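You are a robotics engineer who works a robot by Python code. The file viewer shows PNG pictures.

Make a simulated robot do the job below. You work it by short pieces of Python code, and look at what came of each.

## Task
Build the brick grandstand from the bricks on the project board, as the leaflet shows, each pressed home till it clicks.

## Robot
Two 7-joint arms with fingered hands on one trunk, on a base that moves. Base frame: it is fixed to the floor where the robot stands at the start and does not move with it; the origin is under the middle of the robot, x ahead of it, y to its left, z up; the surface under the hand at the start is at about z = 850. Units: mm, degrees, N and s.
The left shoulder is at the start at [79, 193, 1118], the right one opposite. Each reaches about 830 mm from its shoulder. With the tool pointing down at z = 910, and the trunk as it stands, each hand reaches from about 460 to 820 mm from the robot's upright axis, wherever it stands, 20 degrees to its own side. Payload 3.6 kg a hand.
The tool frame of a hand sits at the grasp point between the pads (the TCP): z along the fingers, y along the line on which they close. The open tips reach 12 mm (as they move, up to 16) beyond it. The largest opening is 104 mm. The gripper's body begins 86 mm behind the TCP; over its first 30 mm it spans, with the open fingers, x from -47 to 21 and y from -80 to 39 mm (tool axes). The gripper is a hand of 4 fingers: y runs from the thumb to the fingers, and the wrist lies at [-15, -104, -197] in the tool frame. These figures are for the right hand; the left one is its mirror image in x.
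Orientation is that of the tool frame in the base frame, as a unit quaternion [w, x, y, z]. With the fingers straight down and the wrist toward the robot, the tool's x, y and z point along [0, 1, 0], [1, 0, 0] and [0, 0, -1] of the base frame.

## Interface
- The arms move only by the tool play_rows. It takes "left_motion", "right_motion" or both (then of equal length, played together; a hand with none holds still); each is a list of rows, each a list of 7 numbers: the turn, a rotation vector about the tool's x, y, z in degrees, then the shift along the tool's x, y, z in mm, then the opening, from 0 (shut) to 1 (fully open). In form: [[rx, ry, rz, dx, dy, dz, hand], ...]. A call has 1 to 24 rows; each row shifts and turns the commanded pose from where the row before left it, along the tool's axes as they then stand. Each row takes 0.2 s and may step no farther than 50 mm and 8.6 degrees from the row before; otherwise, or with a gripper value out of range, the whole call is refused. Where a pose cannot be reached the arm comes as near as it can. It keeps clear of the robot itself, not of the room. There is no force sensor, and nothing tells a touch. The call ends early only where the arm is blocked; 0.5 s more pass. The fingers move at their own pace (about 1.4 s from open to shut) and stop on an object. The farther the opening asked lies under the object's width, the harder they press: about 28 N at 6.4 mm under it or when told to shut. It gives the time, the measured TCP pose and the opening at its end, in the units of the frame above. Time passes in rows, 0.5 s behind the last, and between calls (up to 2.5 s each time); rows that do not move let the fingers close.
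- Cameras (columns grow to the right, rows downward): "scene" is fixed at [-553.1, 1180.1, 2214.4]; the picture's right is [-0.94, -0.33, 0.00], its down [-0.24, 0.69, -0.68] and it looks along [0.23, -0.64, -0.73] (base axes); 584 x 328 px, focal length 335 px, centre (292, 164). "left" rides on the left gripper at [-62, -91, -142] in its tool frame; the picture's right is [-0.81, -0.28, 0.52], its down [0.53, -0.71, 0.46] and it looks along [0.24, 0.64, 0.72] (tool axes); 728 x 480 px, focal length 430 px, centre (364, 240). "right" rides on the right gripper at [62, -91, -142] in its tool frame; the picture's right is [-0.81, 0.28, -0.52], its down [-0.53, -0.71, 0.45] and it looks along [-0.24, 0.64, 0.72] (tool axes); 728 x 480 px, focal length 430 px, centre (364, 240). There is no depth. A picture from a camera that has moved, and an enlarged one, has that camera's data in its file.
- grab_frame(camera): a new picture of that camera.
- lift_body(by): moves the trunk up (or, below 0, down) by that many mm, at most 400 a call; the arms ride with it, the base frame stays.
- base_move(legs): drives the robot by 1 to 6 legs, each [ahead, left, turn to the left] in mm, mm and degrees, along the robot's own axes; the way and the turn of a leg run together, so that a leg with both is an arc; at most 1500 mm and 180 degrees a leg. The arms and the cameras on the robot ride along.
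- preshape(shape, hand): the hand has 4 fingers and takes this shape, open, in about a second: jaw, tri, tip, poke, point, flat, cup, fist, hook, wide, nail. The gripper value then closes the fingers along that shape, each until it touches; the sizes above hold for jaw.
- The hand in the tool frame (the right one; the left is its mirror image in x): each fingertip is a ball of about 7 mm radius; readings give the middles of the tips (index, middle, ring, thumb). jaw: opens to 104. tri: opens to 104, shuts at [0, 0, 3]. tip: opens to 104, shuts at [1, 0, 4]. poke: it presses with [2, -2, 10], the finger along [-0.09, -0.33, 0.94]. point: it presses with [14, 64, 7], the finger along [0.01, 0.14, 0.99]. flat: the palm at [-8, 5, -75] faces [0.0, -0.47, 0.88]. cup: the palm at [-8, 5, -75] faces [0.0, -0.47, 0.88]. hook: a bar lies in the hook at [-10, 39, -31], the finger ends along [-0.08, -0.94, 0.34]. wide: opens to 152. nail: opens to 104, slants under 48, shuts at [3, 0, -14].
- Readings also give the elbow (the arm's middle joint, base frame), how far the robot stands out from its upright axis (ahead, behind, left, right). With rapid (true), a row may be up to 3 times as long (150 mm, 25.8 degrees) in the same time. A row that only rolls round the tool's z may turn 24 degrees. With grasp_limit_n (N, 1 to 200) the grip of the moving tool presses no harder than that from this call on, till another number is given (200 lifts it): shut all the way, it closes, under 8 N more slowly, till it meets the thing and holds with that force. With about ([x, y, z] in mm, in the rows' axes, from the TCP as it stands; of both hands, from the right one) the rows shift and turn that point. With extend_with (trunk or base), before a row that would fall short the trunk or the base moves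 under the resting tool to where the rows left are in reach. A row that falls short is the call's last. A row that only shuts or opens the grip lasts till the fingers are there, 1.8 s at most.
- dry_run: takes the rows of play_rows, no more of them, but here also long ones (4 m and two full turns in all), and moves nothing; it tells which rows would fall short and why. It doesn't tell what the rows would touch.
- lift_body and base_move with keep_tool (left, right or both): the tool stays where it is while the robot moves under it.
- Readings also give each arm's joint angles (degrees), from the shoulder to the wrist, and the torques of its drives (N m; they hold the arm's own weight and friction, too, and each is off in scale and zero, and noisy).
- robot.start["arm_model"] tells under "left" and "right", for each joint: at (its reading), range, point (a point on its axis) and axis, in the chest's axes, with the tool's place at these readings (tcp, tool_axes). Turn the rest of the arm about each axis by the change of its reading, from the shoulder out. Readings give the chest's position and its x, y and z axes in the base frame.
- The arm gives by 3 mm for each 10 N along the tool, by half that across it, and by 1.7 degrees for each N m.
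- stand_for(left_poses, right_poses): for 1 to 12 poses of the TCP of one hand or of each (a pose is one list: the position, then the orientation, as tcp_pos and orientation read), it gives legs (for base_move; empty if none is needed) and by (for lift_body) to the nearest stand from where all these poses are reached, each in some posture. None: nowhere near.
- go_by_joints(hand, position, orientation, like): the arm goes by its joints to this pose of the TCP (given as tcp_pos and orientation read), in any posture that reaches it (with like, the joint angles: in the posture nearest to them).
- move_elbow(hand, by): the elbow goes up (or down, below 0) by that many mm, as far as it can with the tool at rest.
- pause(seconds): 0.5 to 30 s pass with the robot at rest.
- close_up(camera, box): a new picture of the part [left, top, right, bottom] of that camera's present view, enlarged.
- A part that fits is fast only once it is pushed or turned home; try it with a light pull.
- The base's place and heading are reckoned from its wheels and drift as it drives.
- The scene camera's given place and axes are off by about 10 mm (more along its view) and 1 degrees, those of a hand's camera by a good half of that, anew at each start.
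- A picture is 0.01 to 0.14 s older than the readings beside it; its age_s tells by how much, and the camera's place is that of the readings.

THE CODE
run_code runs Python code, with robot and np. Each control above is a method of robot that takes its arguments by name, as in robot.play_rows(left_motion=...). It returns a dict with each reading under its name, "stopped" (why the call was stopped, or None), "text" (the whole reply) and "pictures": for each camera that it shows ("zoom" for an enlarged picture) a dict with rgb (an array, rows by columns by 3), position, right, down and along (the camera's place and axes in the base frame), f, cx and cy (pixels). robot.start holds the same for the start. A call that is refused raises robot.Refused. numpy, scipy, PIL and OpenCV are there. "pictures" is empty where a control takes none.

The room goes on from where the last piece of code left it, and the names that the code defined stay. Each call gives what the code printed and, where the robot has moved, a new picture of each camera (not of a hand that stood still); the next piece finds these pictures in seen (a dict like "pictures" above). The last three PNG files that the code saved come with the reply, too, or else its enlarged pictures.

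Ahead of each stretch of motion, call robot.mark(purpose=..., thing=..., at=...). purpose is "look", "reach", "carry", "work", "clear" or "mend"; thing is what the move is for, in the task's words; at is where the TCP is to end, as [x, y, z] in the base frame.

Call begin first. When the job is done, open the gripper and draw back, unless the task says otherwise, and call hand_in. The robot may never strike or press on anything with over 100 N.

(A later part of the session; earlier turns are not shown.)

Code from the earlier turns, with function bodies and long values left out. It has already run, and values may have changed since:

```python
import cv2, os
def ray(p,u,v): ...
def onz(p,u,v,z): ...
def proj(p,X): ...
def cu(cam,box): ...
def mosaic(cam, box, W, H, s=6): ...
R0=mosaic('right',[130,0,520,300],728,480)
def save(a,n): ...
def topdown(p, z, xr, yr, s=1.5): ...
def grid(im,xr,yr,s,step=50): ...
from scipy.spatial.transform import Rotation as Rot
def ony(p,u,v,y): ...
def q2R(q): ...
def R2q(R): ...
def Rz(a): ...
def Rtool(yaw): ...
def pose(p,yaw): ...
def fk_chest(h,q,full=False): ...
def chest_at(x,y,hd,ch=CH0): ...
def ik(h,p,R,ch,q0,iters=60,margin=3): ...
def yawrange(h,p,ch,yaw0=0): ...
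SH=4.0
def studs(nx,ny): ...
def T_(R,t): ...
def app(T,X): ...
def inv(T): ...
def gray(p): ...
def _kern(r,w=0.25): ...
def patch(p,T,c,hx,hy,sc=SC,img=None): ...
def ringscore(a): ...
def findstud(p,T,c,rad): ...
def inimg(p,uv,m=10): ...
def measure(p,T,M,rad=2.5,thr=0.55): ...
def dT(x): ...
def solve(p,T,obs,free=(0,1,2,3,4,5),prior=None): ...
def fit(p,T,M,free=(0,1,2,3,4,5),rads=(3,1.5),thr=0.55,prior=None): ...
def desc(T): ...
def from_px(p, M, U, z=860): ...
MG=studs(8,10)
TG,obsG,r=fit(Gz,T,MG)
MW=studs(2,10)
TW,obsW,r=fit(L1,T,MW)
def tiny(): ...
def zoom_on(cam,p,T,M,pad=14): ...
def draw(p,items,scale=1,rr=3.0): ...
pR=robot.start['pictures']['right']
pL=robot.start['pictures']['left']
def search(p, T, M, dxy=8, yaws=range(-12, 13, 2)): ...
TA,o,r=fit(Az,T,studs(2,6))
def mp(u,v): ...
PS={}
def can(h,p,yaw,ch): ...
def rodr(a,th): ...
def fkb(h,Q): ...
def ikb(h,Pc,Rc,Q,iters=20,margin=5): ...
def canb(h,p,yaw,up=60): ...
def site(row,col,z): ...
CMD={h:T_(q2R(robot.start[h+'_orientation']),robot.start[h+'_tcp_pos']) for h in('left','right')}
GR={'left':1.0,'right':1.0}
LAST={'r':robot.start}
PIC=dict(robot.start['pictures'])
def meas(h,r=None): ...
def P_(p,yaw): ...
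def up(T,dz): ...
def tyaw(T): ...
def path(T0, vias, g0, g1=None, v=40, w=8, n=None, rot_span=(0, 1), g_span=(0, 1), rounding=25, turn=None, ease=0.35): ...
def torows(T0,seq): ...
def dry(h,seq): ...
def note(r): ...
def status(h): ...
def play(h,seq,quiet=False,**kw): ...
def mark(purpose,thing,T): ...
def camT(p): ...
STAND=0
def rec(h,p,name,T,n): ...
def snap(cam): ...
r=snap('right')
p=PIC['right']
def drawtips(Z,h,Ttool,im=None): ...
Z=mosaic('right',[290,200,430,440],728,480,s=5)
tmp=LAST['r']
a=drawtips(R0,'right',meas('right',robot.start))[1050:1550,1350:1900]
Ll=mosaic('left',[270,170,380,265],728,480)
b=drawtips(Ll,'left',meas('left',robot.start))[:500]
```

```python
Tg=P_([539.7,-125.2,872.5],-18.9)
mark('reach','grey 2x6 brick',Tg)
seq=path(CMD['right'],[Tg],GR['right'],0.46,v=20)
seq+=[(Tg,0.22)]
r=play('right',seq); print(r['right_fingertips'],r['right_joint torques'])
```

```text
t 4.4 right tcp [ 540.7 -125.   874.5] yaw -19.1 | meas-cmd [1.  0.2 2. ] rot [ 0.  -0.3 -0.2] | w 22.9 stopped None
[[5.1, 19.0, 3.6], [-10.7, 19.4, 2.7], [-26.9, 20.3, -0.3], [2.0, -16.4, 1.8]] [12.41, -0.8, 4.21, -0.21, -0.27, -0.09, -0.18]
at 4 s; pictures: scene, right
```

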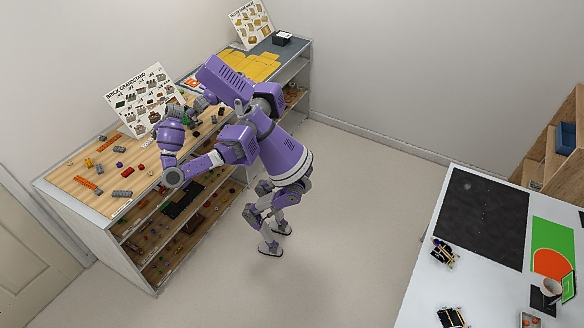

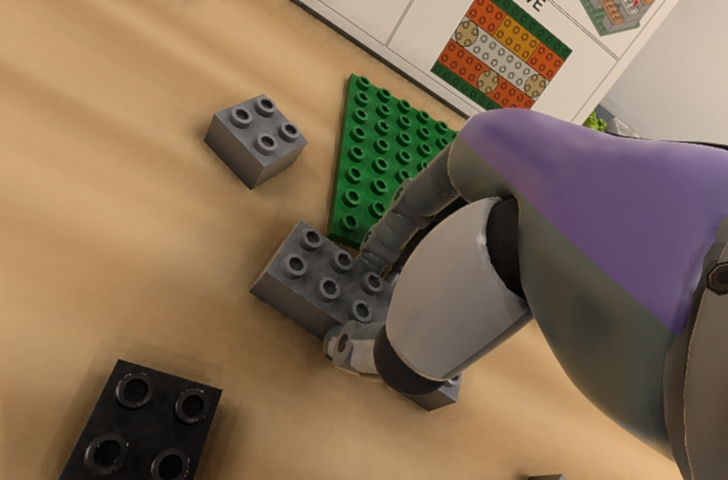

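```python
Z=mosaic('right',[235,195,475,425],728,480,s=5)
T,s=search(Z,TA,studs(2,6),6,range(-4,5)); T,o,rr=fit(Z,T,studs(2,6),thr=0.6); print(desc(T),len(o),rr.max().round(3))
T2,s=search(Z,TG,MG,6,range(-2,3))
a=drawtips(Z,'right',meas('right'))
save(np.clip(255*(a/255.)**0.6,0,255).astype(np.uint8),'a.png')
print(inv(meas('right'))@camT(Z))
print(LAST['r']['text'])
S=mosaic('scene',[160,95,240,145],584,328); save(cv2.resize(S['rgb'],None,fx=2,fy=2,interpolation=cv2.INTER_CUBIC),'b.png')
```

```text
pos [ 532.46 -121.04  879.45] yaw -24.56 tilt(x,y) [-2.46  2.89] 3 0.018
[[  -0.81127061   -0.53158613   -0.24342593   64.10068097]
 [   0.27433396   -0.71376583    0.64442162  -90.14967151]
 [  -0.51631471    0.45602032    0.72488936 -141.92275866]
 [   0.            0.            0.            1.        ]]
time: 4.4
left_tcp_pos: [429.8, 223.5, 1097.5]
left_orientation: [0.0, 0.707, 0.707, 0.0]
left_grip_width: 103.7
left_shape: jaw
left_fingertips: [[-6.2, 57.9, 3.8], [11.2, 58.5, 4.3], [28.3, 59.9, -0.5], [-0.2, -58.5, 1.9]]
left_joint angles: [109.0, 56.8, -32.3, 130.0, 78.1, -115.2, 57.4]
left_joint torques: [10.19, 1.36, 4.15, -1.33, -0.4, 0.42, -0.03]
left_elbow: [263.8, 445.0, 1098.9]
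right_tcp_pos: [540.7, -125.0, 874.5]
right_orientation: [0.001, 0.815, 0.58, 0.002]
right_grip_width: 22.9
right_shape: jaw
right_fingertips: [[5.1, 19.0, 3.6], [-10.7, 19.4, 2.7], [-26.9, 20.3, -0.3], [2.0, -16.4, 1.8]]
right_joint angles: [110.9, 40.7, -85.9, 115.2, -135.9, 92.5, -87.9]
right_joint torques: [12.41, -0.8, 4.21, -0.21, -0.27, -0.09, -0.18]
right_elbow: [331.0, -374.1, 1071.8]
right joints allow a turn about the tool's z of: [280.0, -60.0]
trunk travel left (down, up): [-350.0, 186.0]
robot x, y, heading: [-2.3, 1.3, -0.0]
stands out: [595.0, 273.0, 522.0, 437.0]
chest position: [61.3, -0.3, 1127.8]
chest axes: [[0.8514, 0.0, -0.5245], [0.0, 1.0, 0.0], [0.5245, 0.0, 0.8514]]
at 4 s; pictures: a.png, b.png
```

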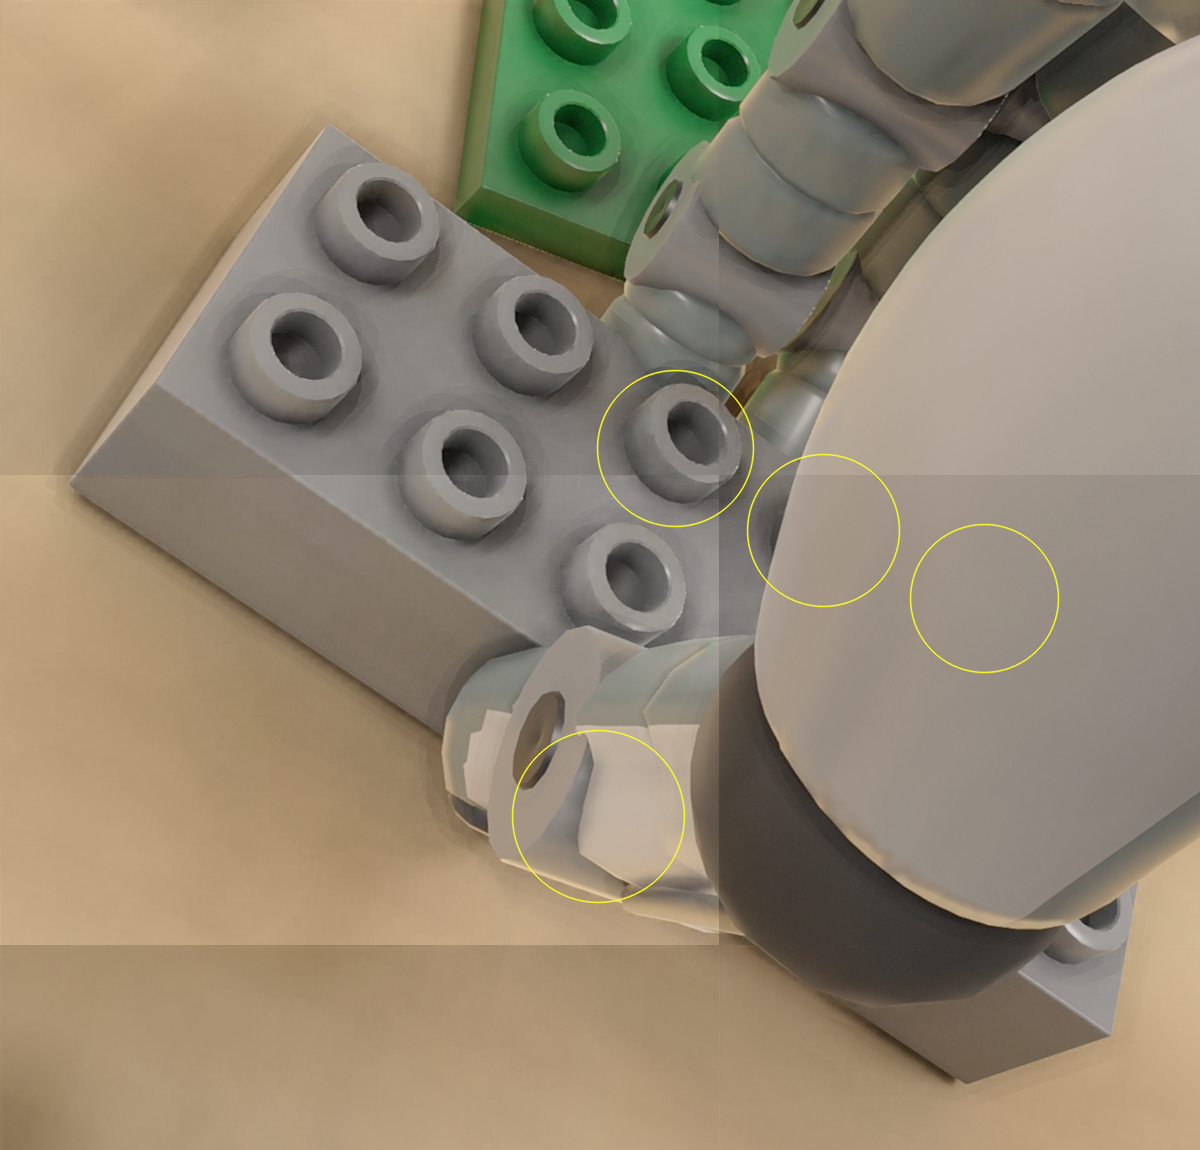

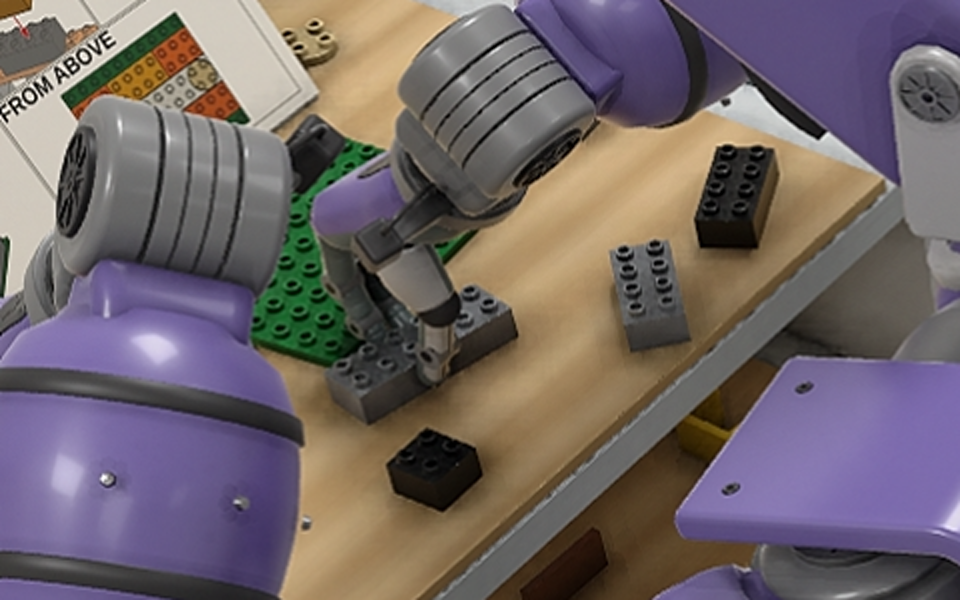

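```python
M26=studs(2,6)
def from_clicks(p,T0,M,U):
    T,r=solve(p,T0,[(np.array(m,float),np.array(u,float),1) for m,u in zip(M,U)]); return T
T=from_clicks(Z,TA,[[8,40,0],[8,24,0],[8,8,0],[-8,40,0],[-8,24,0],[-8,8,0]],[(387,209),(538,322),(695,430),(305,345),(472,463),(637,575)])
T,o,rr=fit(Z,T,M26,thr=0.5); print(desc(T),len(o),rr.max().round(3),[round(x[2],2) for x in o])
TAh=T
print('in tool',desc(inv(meas('right'))@T))
Z2=mosaic('right',[195,65,470,255],728,480,s=4)
for nm,T0,M in [('green0',TG,MG),('G',PS['G'][0],studs(2,2))]:
    T,s=search(Z2,T0,M,6,range(-2,3)); T,o,rr=fit(Z2,T,M,thr=0.6); print(nm,desc(T),len(o),rr.max().round(3))
    if nm!='G': rec('right',Z2,nm,T,len(o))
def boxedges(im,p,T,nx,ny,h,col=(255,0,255)):
    a,b=nx*8-0.1,ny*8-0.1
    C=np.array([[a,b],[a,-b],[-a,-b],[-a,b]])
    for z in(-SH,-SH-h):
        uv=proj(p,app(T,np.c_[C,[z]*4]))-0.5; cv2.polylines(im,[(uv*16).astype(np.int32)],True,col,1,cv2.LINE_AA,4)
    return im
a=boxedges(draw(Z,[(TAh,M26)]),Z,TAh,2,6,19.2)
save(a,'a.png')
```

```text
pos [ 547.01 -127.4   879.67] yaw -23.55 tilt(x,y) [ 2.43 -1.16] 6 0.026 [0.9, 0.9, 0.91, 0.9, 0.91, 0.89]
in tool pos [-0.19  6.77 -5.15] yaw 94.43 tilt(x,y) [-0.18  2.9 ]
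green0 pos [ 644.88 -195.73  865.78] yaw -4.83 tilt(x,y) [ 0.18 -0.03] 25 0.037
G pos [623.65 -68.6  878.74] yaw -37.62 tilt(x,y) [ 0.22 -0.06] 4 0.002
at 4 s; pictures: a.png
```

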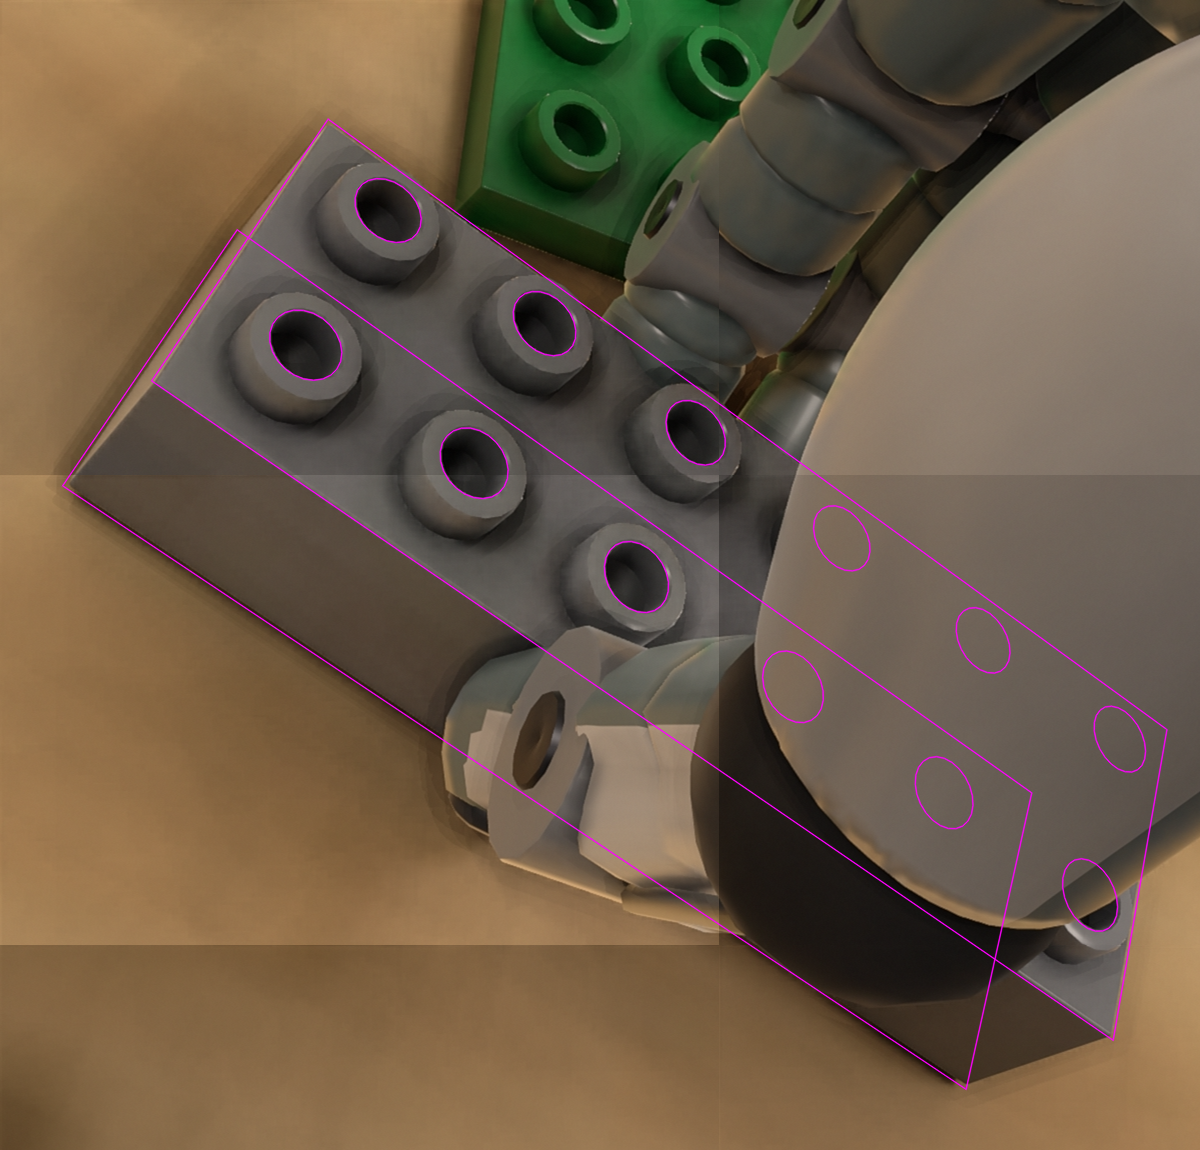

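```python
HELD={'right':inv(camT(Z))@TAh}
Tl=up(CMD['right'],75)
mark('carry','grey 2x6 brick',Tl)
r=play('right',path(CMD['right'],[Tl],GR['right'],v=25)); print(r['right_fingertips'],r['right_joint torques'])
snap('right'); p=PIC['right']
Z=mosaic('right',[235,195,475,425],728,480,s=5)
T,o,rr=fit(Z,camT(Z)@HELD['right'],M26,thr=0.6); print(desc(T),len(o),rr.max().round(3)); print('in tool',desc(inv(meas('right'))@T))
print((inv(meas('right'))@camT(Z))[:3,3])
a=drawtips(Z,'right',meas('right'))
save(np.clip(255*(a/255.)**0.6,0,255).astype(np.uint8),'a.png')
S=mosaic('scene',[170,90,225,135],584,328); save(cv2.resize(drawtips(S,'right',meas('right')),None,fx=3,fy=3,interpolation=cv2.INTER_CUBIC),'b.png')
```

```text
t 5.7 right tcp [ 539.9 -125.2  948.6] yaw -19.1 | meas-cmd [0.2 0.  1.1] rot [ 0.1 -0.2 -0.2] | w 20.5 stopped None
[[5.6, 18.6, 3.7], [-11.0, 16.9, 4.0], [-28.8, 17.0, -0.2], [1.1, -20.9, 3.2]] [14.23, -1.41, 5.53, -1.45, -0.95, -0.01, -0.19]
pos [ 545.41 -128.84  952.09] yaw -23.49 tilt(x,y) [ 2.64 -1.23] 0 9.0
in tool pos [-1.62  6.4  -3.48] yaw 94.37 tilt(x,y) [-0.11  3.03]
[  62.71222881  -90.27043839 -140.40610496]
at 6 s; pictures: scene, right, a.png, b.png
```

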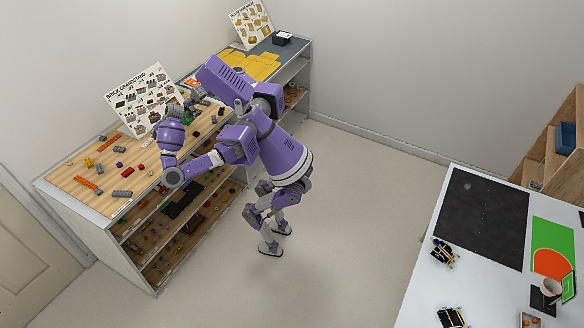

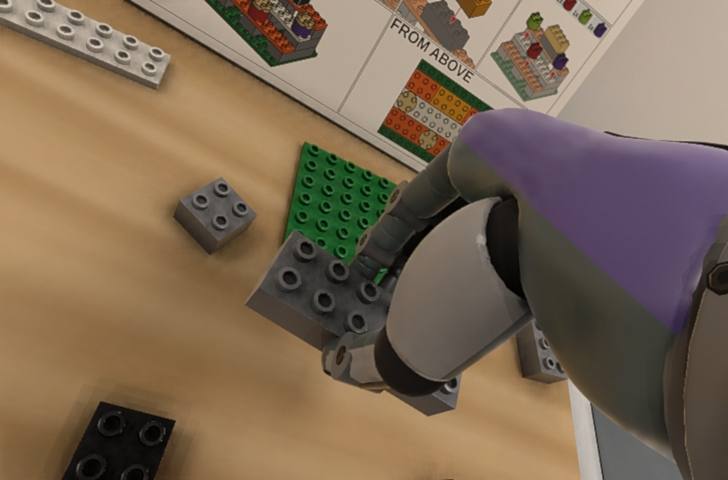

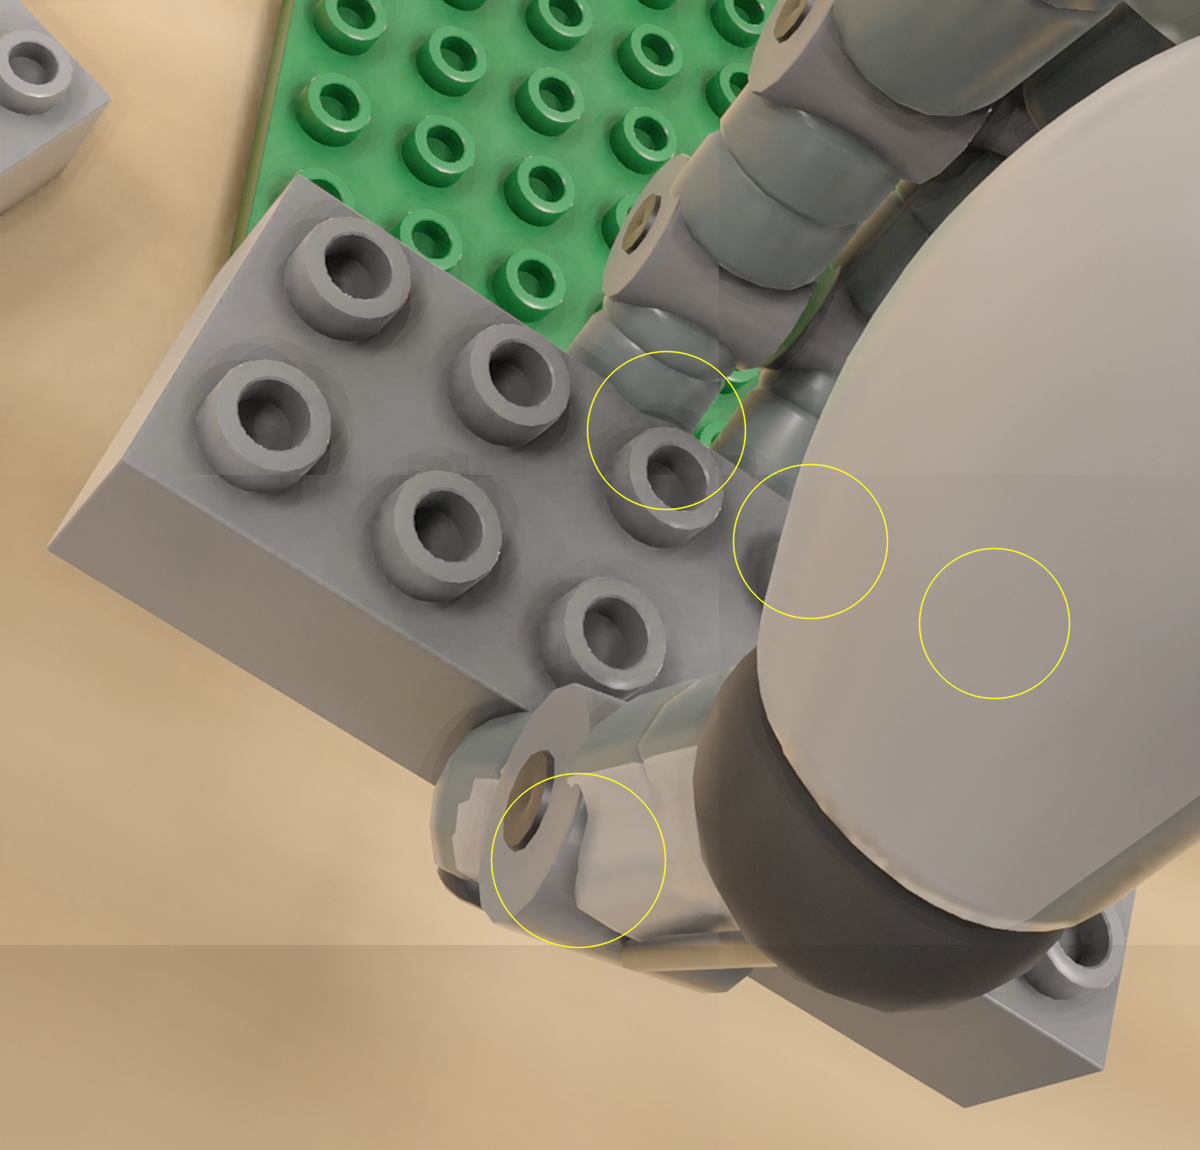

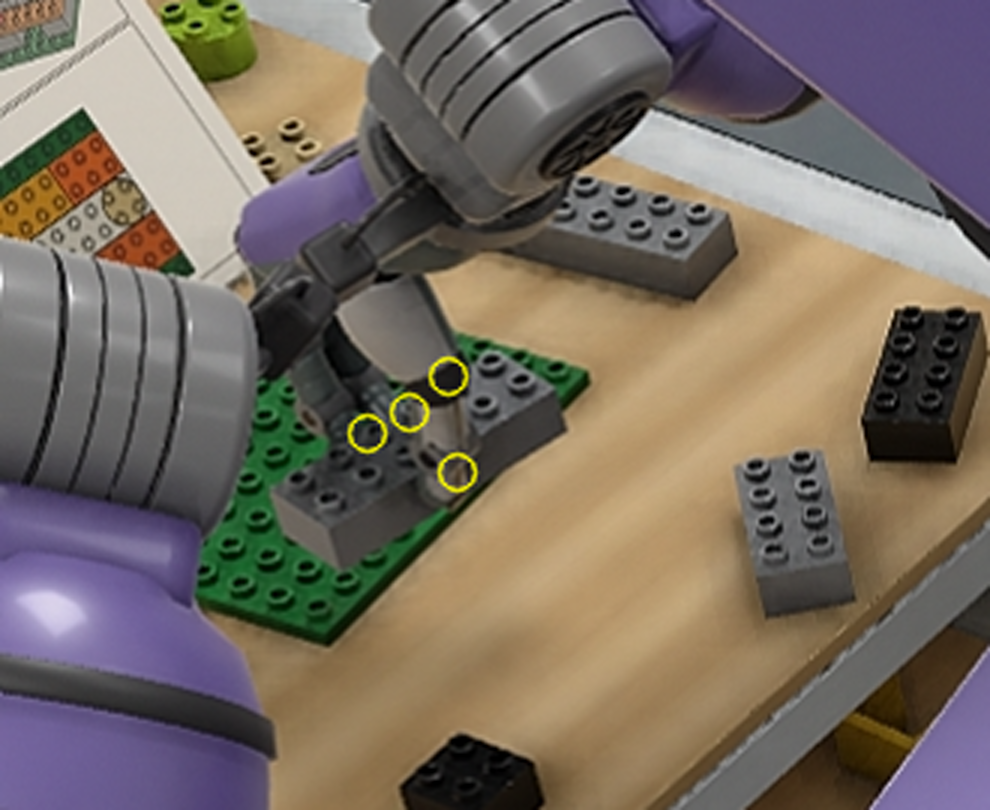

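```python
def track(Z,T0,M,dxy=7.5,yaws=range(-8,9,1),free=(0,1,2,3,4,5),thr=0.6,prior=None):
    T,s=search(Z,T0,M,dxy,yaws)
    T,o,rr=fit(Z,T,M,thr=0.45,rads=(2.5,),free=[f for f in free if f not in(3,4)])
    T,o,rr=fit(Z,T,M,thr=thr,rads=(2.5,1.5,1),free=free,prior=prior)
    return T,o,rr
T,o,rr=track(Z,camT(Z)@HELD['right'],M26); print(desc(T),len(o),rr.max().round(3)); print('in tool',desc(inv(meas('right'))@T))
TAh=T; HELD['right']=inv(camT(Z))@T
Z2=mosaic('right',[170,135,420,290],728,480,s=4)
T,o,rr=track(Z2,TG,MG,6,range(-2,3)); print(desc(T),len(o),rr.max().round(3)); rec('right',Z2,'green0',T,len(o))
Ts,o,rr=fit(S,T_(TG[:3,:3],[645.5,-194.35,865.86]),MG,free=(0,1,5),thr=0.4); print('scene plate',desc(Ts),len(o))
Ts,o,rr=track(S,TAh,M26,7,range(-2,3),free=(0,1),thr=0.4); print('scene held',desc(Ts),len(o))
S3=dict(S); S3.pop('g',0); S3['rgb']=cv2.resize(S['rgb'],None,fx=4,fy=4,interpolation=cv2.INTER_CUBIC); S3['f']*=4; S3['cx']*=4; S3['cy']*=4
a=boxedges(draw(S3,[(Ts,M26)]),S3,Ts,2,6,19.2)
save(np.clip(255*(a[350:850,300:850]/255.)**0.7,0,255).astype(np.uint8).repeat(2,0).repeat(2,1),'b.png')
```

```text
pos [ 541.68 -128.04  950.43] yaw -21.65 tilt(x,y) [0.4  0.69] 6 0.028
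in tool pos [-2.1   2.61 -1.83] yaw 92.53 tilt(x,y) [0.97 0.29]
pos [ 644.74 -196.66  865.02] yaw -4.75 tilt(x,y) [ 0.22 -0.04] 23 0.041
scene plate pos [ 645.53 -194.35  865.86] yaw -4.24 tilt(x,y) [0.19 0.05] 17
scene held pos [ 542.56 -127.01  950.41] yaw -20.65 tilt(x,y) [0.4  0.69] 7
at 6 s; pictures: b.png
```

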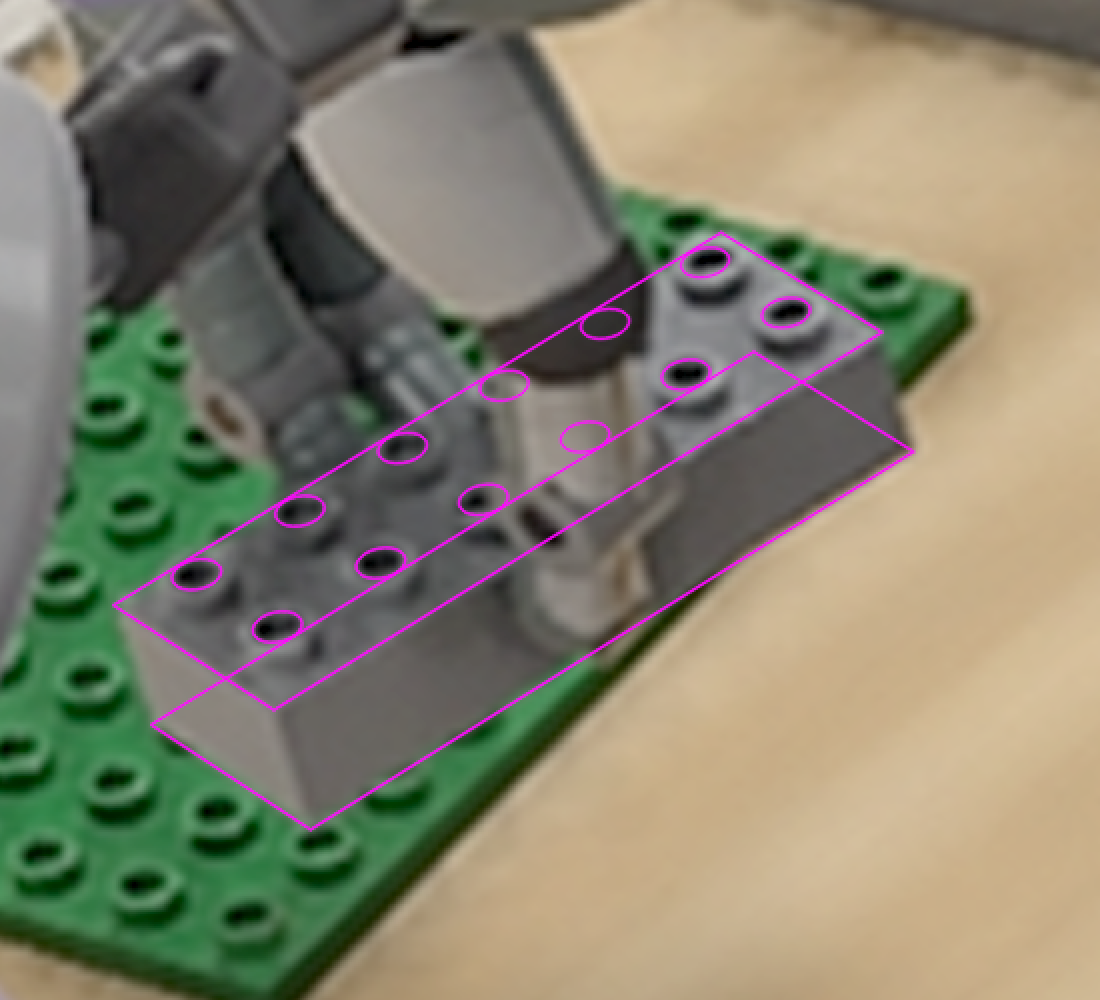

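```python
def baseT(r=None):
    x,y,hd=(r or LAST['r'])['robot x, y, heading']; return T_(Rz(hd),[x,y,0])
def base(legs,**kw):
    global STAND
    B0=baseT(); r=robot.base_move(legs=legs,**kw); note(r); D=baseT()@inv(B0); STAND+=1
    for h in CMD: CMD[h]=D@CMD[h]
    print(r['robot x, y, heading'],r['stopped'])
    for h in CMD: status(h)
    return r
robot.mark(purpose='carry',thing='grey 2x6 brick',at=[677,-253,948])
r=base([[203,84,-20]])
print(r['text'])
```

```text
[198.4, 44.4, -17.9] stopped in leg 1: the robot was blocked (the scanner: something stands in the base's way); the commanded pose is now the measured one
t 12.0 left tcp [ 673.   124.7 1096.3] yaw -17.8 | meas-cmd [-5.   1.7 -1.2] rot [0.  0.  0.1] | w 103.7 stopped stopped in leg 1: the robot was blocked (the scanner: something stands in the base's way); the commanded pose is now the measured one
t 12.0 right tcp [ 670.7 -239.9  948.2] yaw -36.9 | meas-cmd [-4.6  2.7  0.7] rot [ 0.  -0.3 -0.1] | w 20.7 stopped stopped in leg 1: the robot was blocked (the scanner: something stands in the base's way); the commanded pose is now the measured one
time: 12.0
left_tcp_pos: [673.0, 124.7, 1096.3]
left_orientation: [0.0, 0.808, 0.589, 0.0]
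left_grip_width: 103.7
left_shape: jaw
left_fingertips: [[-6.2, 57.9, 3.8], [11.2, 58.5, 4.3], [28.3, 59.9, -0.5], [-0.2, -58.5, 1.9]]
left_joint angles: [109.0, 56.8, -32.3, 130.0, 78.1, -115.2, 57.4]
left_joint torques: [10.27, 1.34, 4.12, -1.32, -0.39, 0.44, 0.0]
left_elbow: [582.3, 390.6, 1099.8]
right_tcp_pos: [670.7, -239.9, 948.2]
right_orientation: [0.001, 0.895, 0.447, 0.002]
right_grip_width: 20.7
right_shape: jaw
right_fingertips: [[5.6, 18.6, 3.7], [-11.0, 16.9, 4.0], [-27.7, 18.8, 0.2], [0.0, -20.4, 3.1]]
right_joint angles: [117.9, 40.6, -80.4, 115.9, -126.8, 98.5, -91.3]
right_joint torques: [14.44, -0.69, 5.58, -1.23, -0.89, -0.04, -0.16]
right_elbow: [400.3, -413.3, 1103.9]
trunk travel left (down, up): [-350.0, 186.0]
robot x, y, heading: [198.4, 44.4, -17.9]
stands out: [592.0, 273.0, 522.0, 440.0]
chest position: [254.5, 25.6, 1127.9]
chest axes: [[0.8106, -0.2602, -0.5246], [0.3057, 0.9521, 0.0], [0.4995, -0.1604, 0.8514]]
stopped in leg 1: the robot was blocked (the scanner: something stands in the base's way); the commanded pose is now the measured one
at 12 s; pictures: scene, right, left
```

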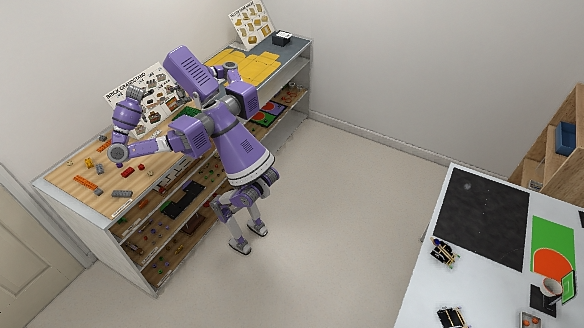

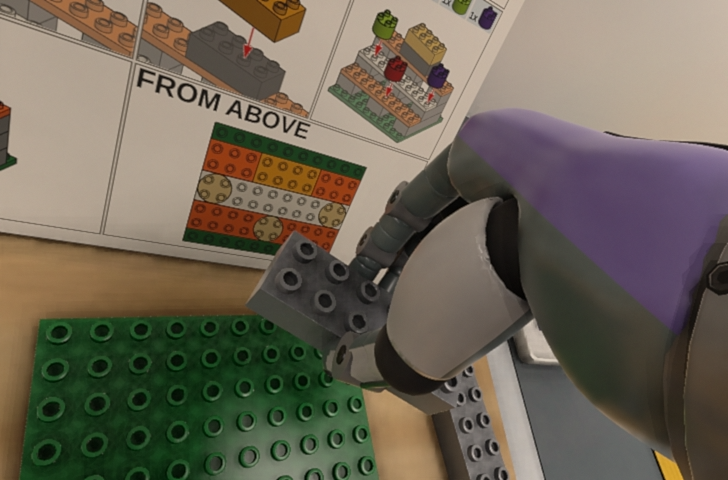

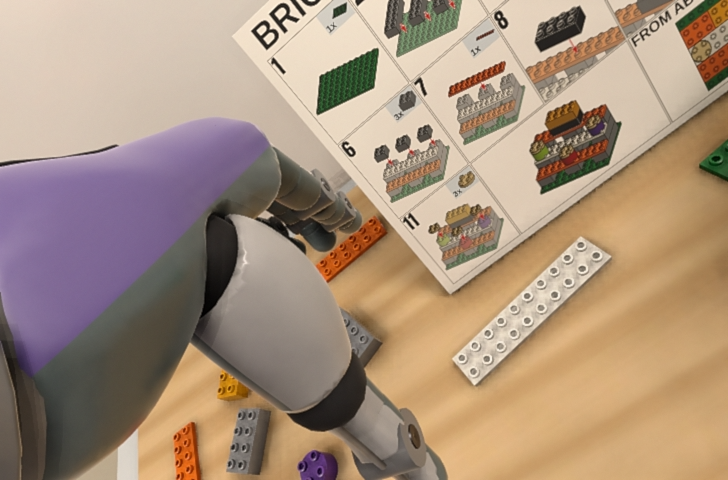

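```python
for h in CMD:
    M=meas(h); CMD[h]=P_(M[:3,3],tyaw(M)); CMD[h]=M
snap('right'); snap('left')
Z2=mosaic('right',[20,300,390,480],728,480,s=4)
T,o,rr=track(Z2,T_(TG[:3,:3],[645,-196,865.5]),MG,7.5,range(-3,4)); print(desc(T),len(o),rr.max().round(3)); TG1=T
a=draw(Z2,[(T,MG)]); save(a,'a.png')
Zl=mosaic('right',[170,0,460,270],728,480,s=4); save(Zl['rgb'],'b.png')
Zw=mosaic('left',[440,225,625,395],728,480,s=4)
T,o,rr=track(Zw,TW,MW,7.5,range(-3,4)); print('W',desc(T),len(o),rr.max().round(3)); TW1=T
```

```text
pos [ 642.76 -203.38  866.25] yaw -4.99 tilt(x,y) [ 0.11 -0.08] 43 0.087
W pos [724.16  51.24 867.28] yaw -2.36 tilt(x,y) [0.37 0.18] 20 0.02
at 12 s; pictures: a.png, b.png
```

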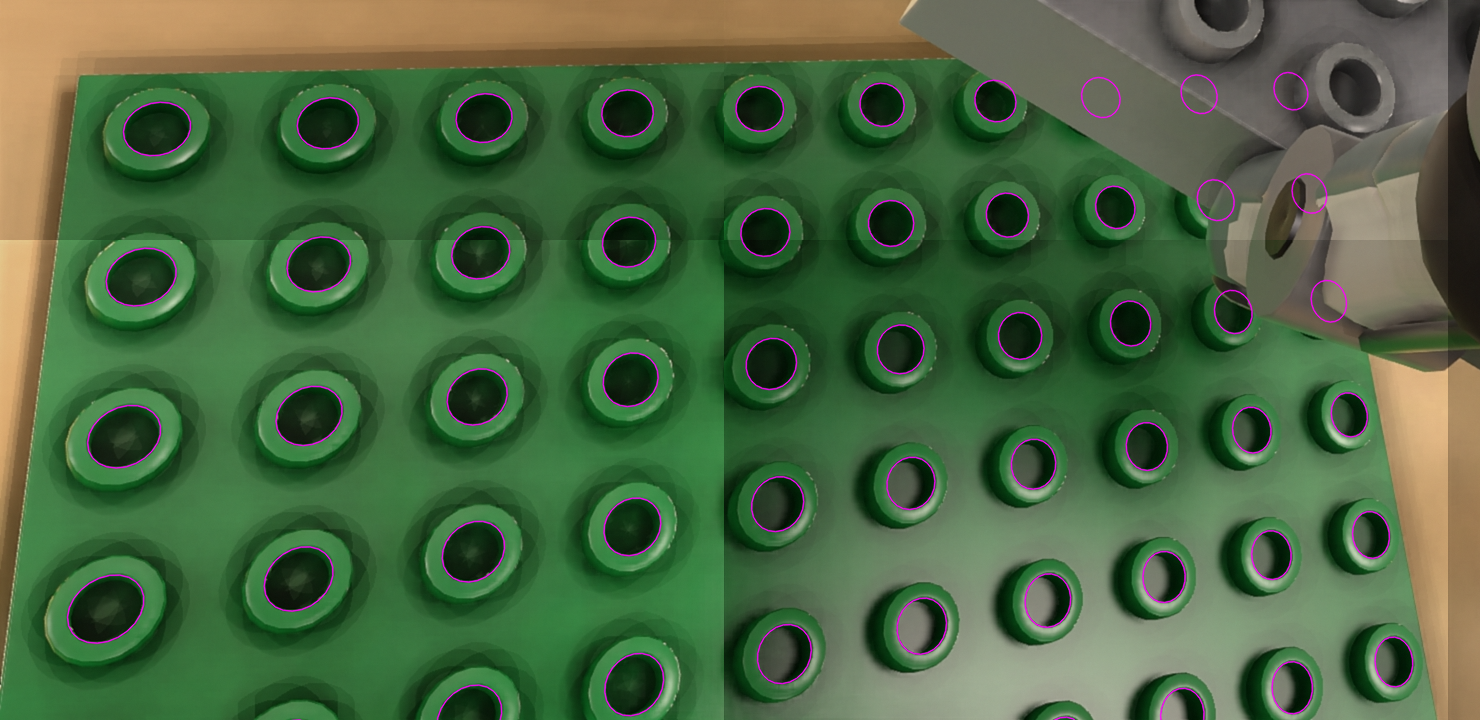

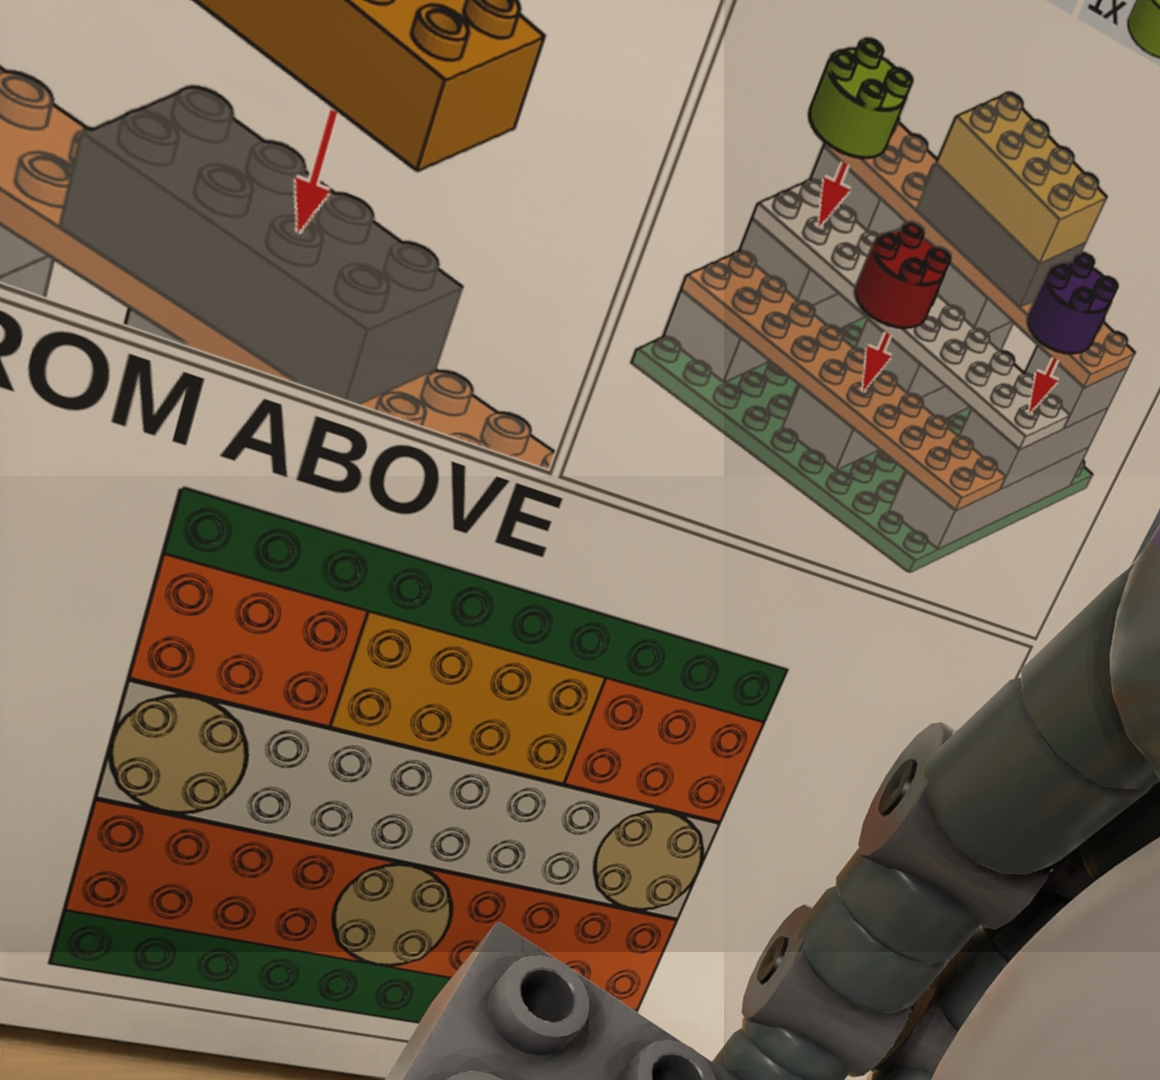

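```python
rec('right',Z2,'green0',TG1,43); rec('left',Zw,'W',TW1,20)
WG=TG1.copy()
def flat(T):
    return T_(Rz(np.degrees(np.arctan2(T[1,0],T[0,0]))),T[:3,3])
def slot(row,col,z,yaw): return T_(Rz(yaw),[(row-3.5)*16,(4.5-col)*16,z])
BUILT=[]   # name, pose in plate frame, nx, ny, height
def structure_studs():
    parts=[('green',np.eye(4),8,10,6.4)]+BUILT; out=[]
    for i,(n,T,nx,ny,hh) in enumerate(parts):
        for s in app(T,studs(nx,ny)):
            hid=False
            for n2,T2,nx2,ny2,h2 in parts[i+1:]:
                l=app(inv(T2),s)
                if abs(l[0])<nx2*8 and abs(l[1])<ny2*8 and l[2]<-1: hid=True
            if not hid: out.append(s)
    return np.array(out)
def view(h,s=4,box=None):
    snap(h)
    box=box or ([0,0,482,480] if h=='right' else [246,0,728,480])
    return mosaic(h,box,728,480,s=s)
def fit_struct(Z,T0=None,dxy=6,M=None):
    M=structure_studs() if M is None else M
    T0=WG if T0 is None else T0
    best=None
    # vote for the offset with a wide stud search, then fit
    obs=measure(Z,T0,M,dxy,0.7)
    offs=[]
    for c,uv,s in obs:
        X=onz(Z,uv[0],uv[1],app(T0,c)[2]); offs.append(X-app(T0,c))
    offs=np.array(offs); D=np.linalg.norm(offs[:,None]-offs[None],axis=2); i=(D<1.5).sum(1).argmax()
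    T=T0.copy(); T[:3,3]+=offs[D[i]<1.5].mean(0)
    T,o,rr=fit(Z,T,M,thr=0.68,rads=(2.5,1.5,1))
    return T,o,rr
def rel(T):
    rv=np.degrees(Rot.from_matrix(T[:3,:3]).as_rotvec()); return 'd %s rot %s'%(T[:3,3].round(2),rv.round(2))
def goal_for(h,Tpart_now,Tpart_goal): return Tpart_goal@inv(Tpart_now)@CMD[h]
SL=slot(3.5,4.5,19.2,-90)
Tnow=camT(PIC['right'])@HELD['right']
Tp=goal_for('right',Tnow,flat(WG)@SL)
print(desc(Tp),tyaw(Tp))
seq=path(CMD['right'],[up(Tp,35)[:3,3],up(Tp,12)],GR['right'],rot_span=(0,0.85))
print(len(seq),dry('right',seq)['text'])
mark('carry','grey 2x6 brick',Tp)
r=play('right',seq)
Z=view('right')
Tw,o,rr=fit_struct(Z); print('plate',desc(Tw),len(o),rr.max().round(3))
Th,o2,rr=track(Z,camT(Z)@HELD['right'],M26,4,range(-3,4)); print('held',desc(Th),len(o2),rr.max().round(3))
print(rel(inv(T_(np.eye(3),SL[:3,3]))@inv(Tw)@Th@inv(T_(SL[:3,:3],[0,0,0]))))
save(draw(Z,[(Tw,[x[0] for x in o]),(Th,[x[0] for x in o2])],0.6),'a.png')
```

```text
pos [ 645.52 -200.69  882.57] yaw -2.58 tilt(x,y) [ 0.95 -0.37] -92.5894541994856
9 every row is in reach
right fingertips at the last pose, as now bent (base frame): [[651.0, -218.0, 890.0], [634.0, -217.0, 890.0], [617.0, -217.0, 893.0], [647.0, -180.0, 891.0]]
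t 14.1 right tcp [ 645.5 -199.4  895. ] yaw -92.6 | meas-cmd [-0.   1.3  0.4] rot [-0.1  0.  -0. ] | w 20.7 stopped None
plate pos [ 638.99 -206.77  865.94] yaw -5.05 tilt(x,y) [ 0.2 -0.1] 33 0.11
held pos [ 641.72 -202.68  896.66] yaw -94.52 tilt(x,y) [0.17 0.5 ] 6 0.071
d [ 2.26  4.36 11.51] rot [-0.59 -0.08  0.53]
at 14 s; pictures: scene, right, a.png
```

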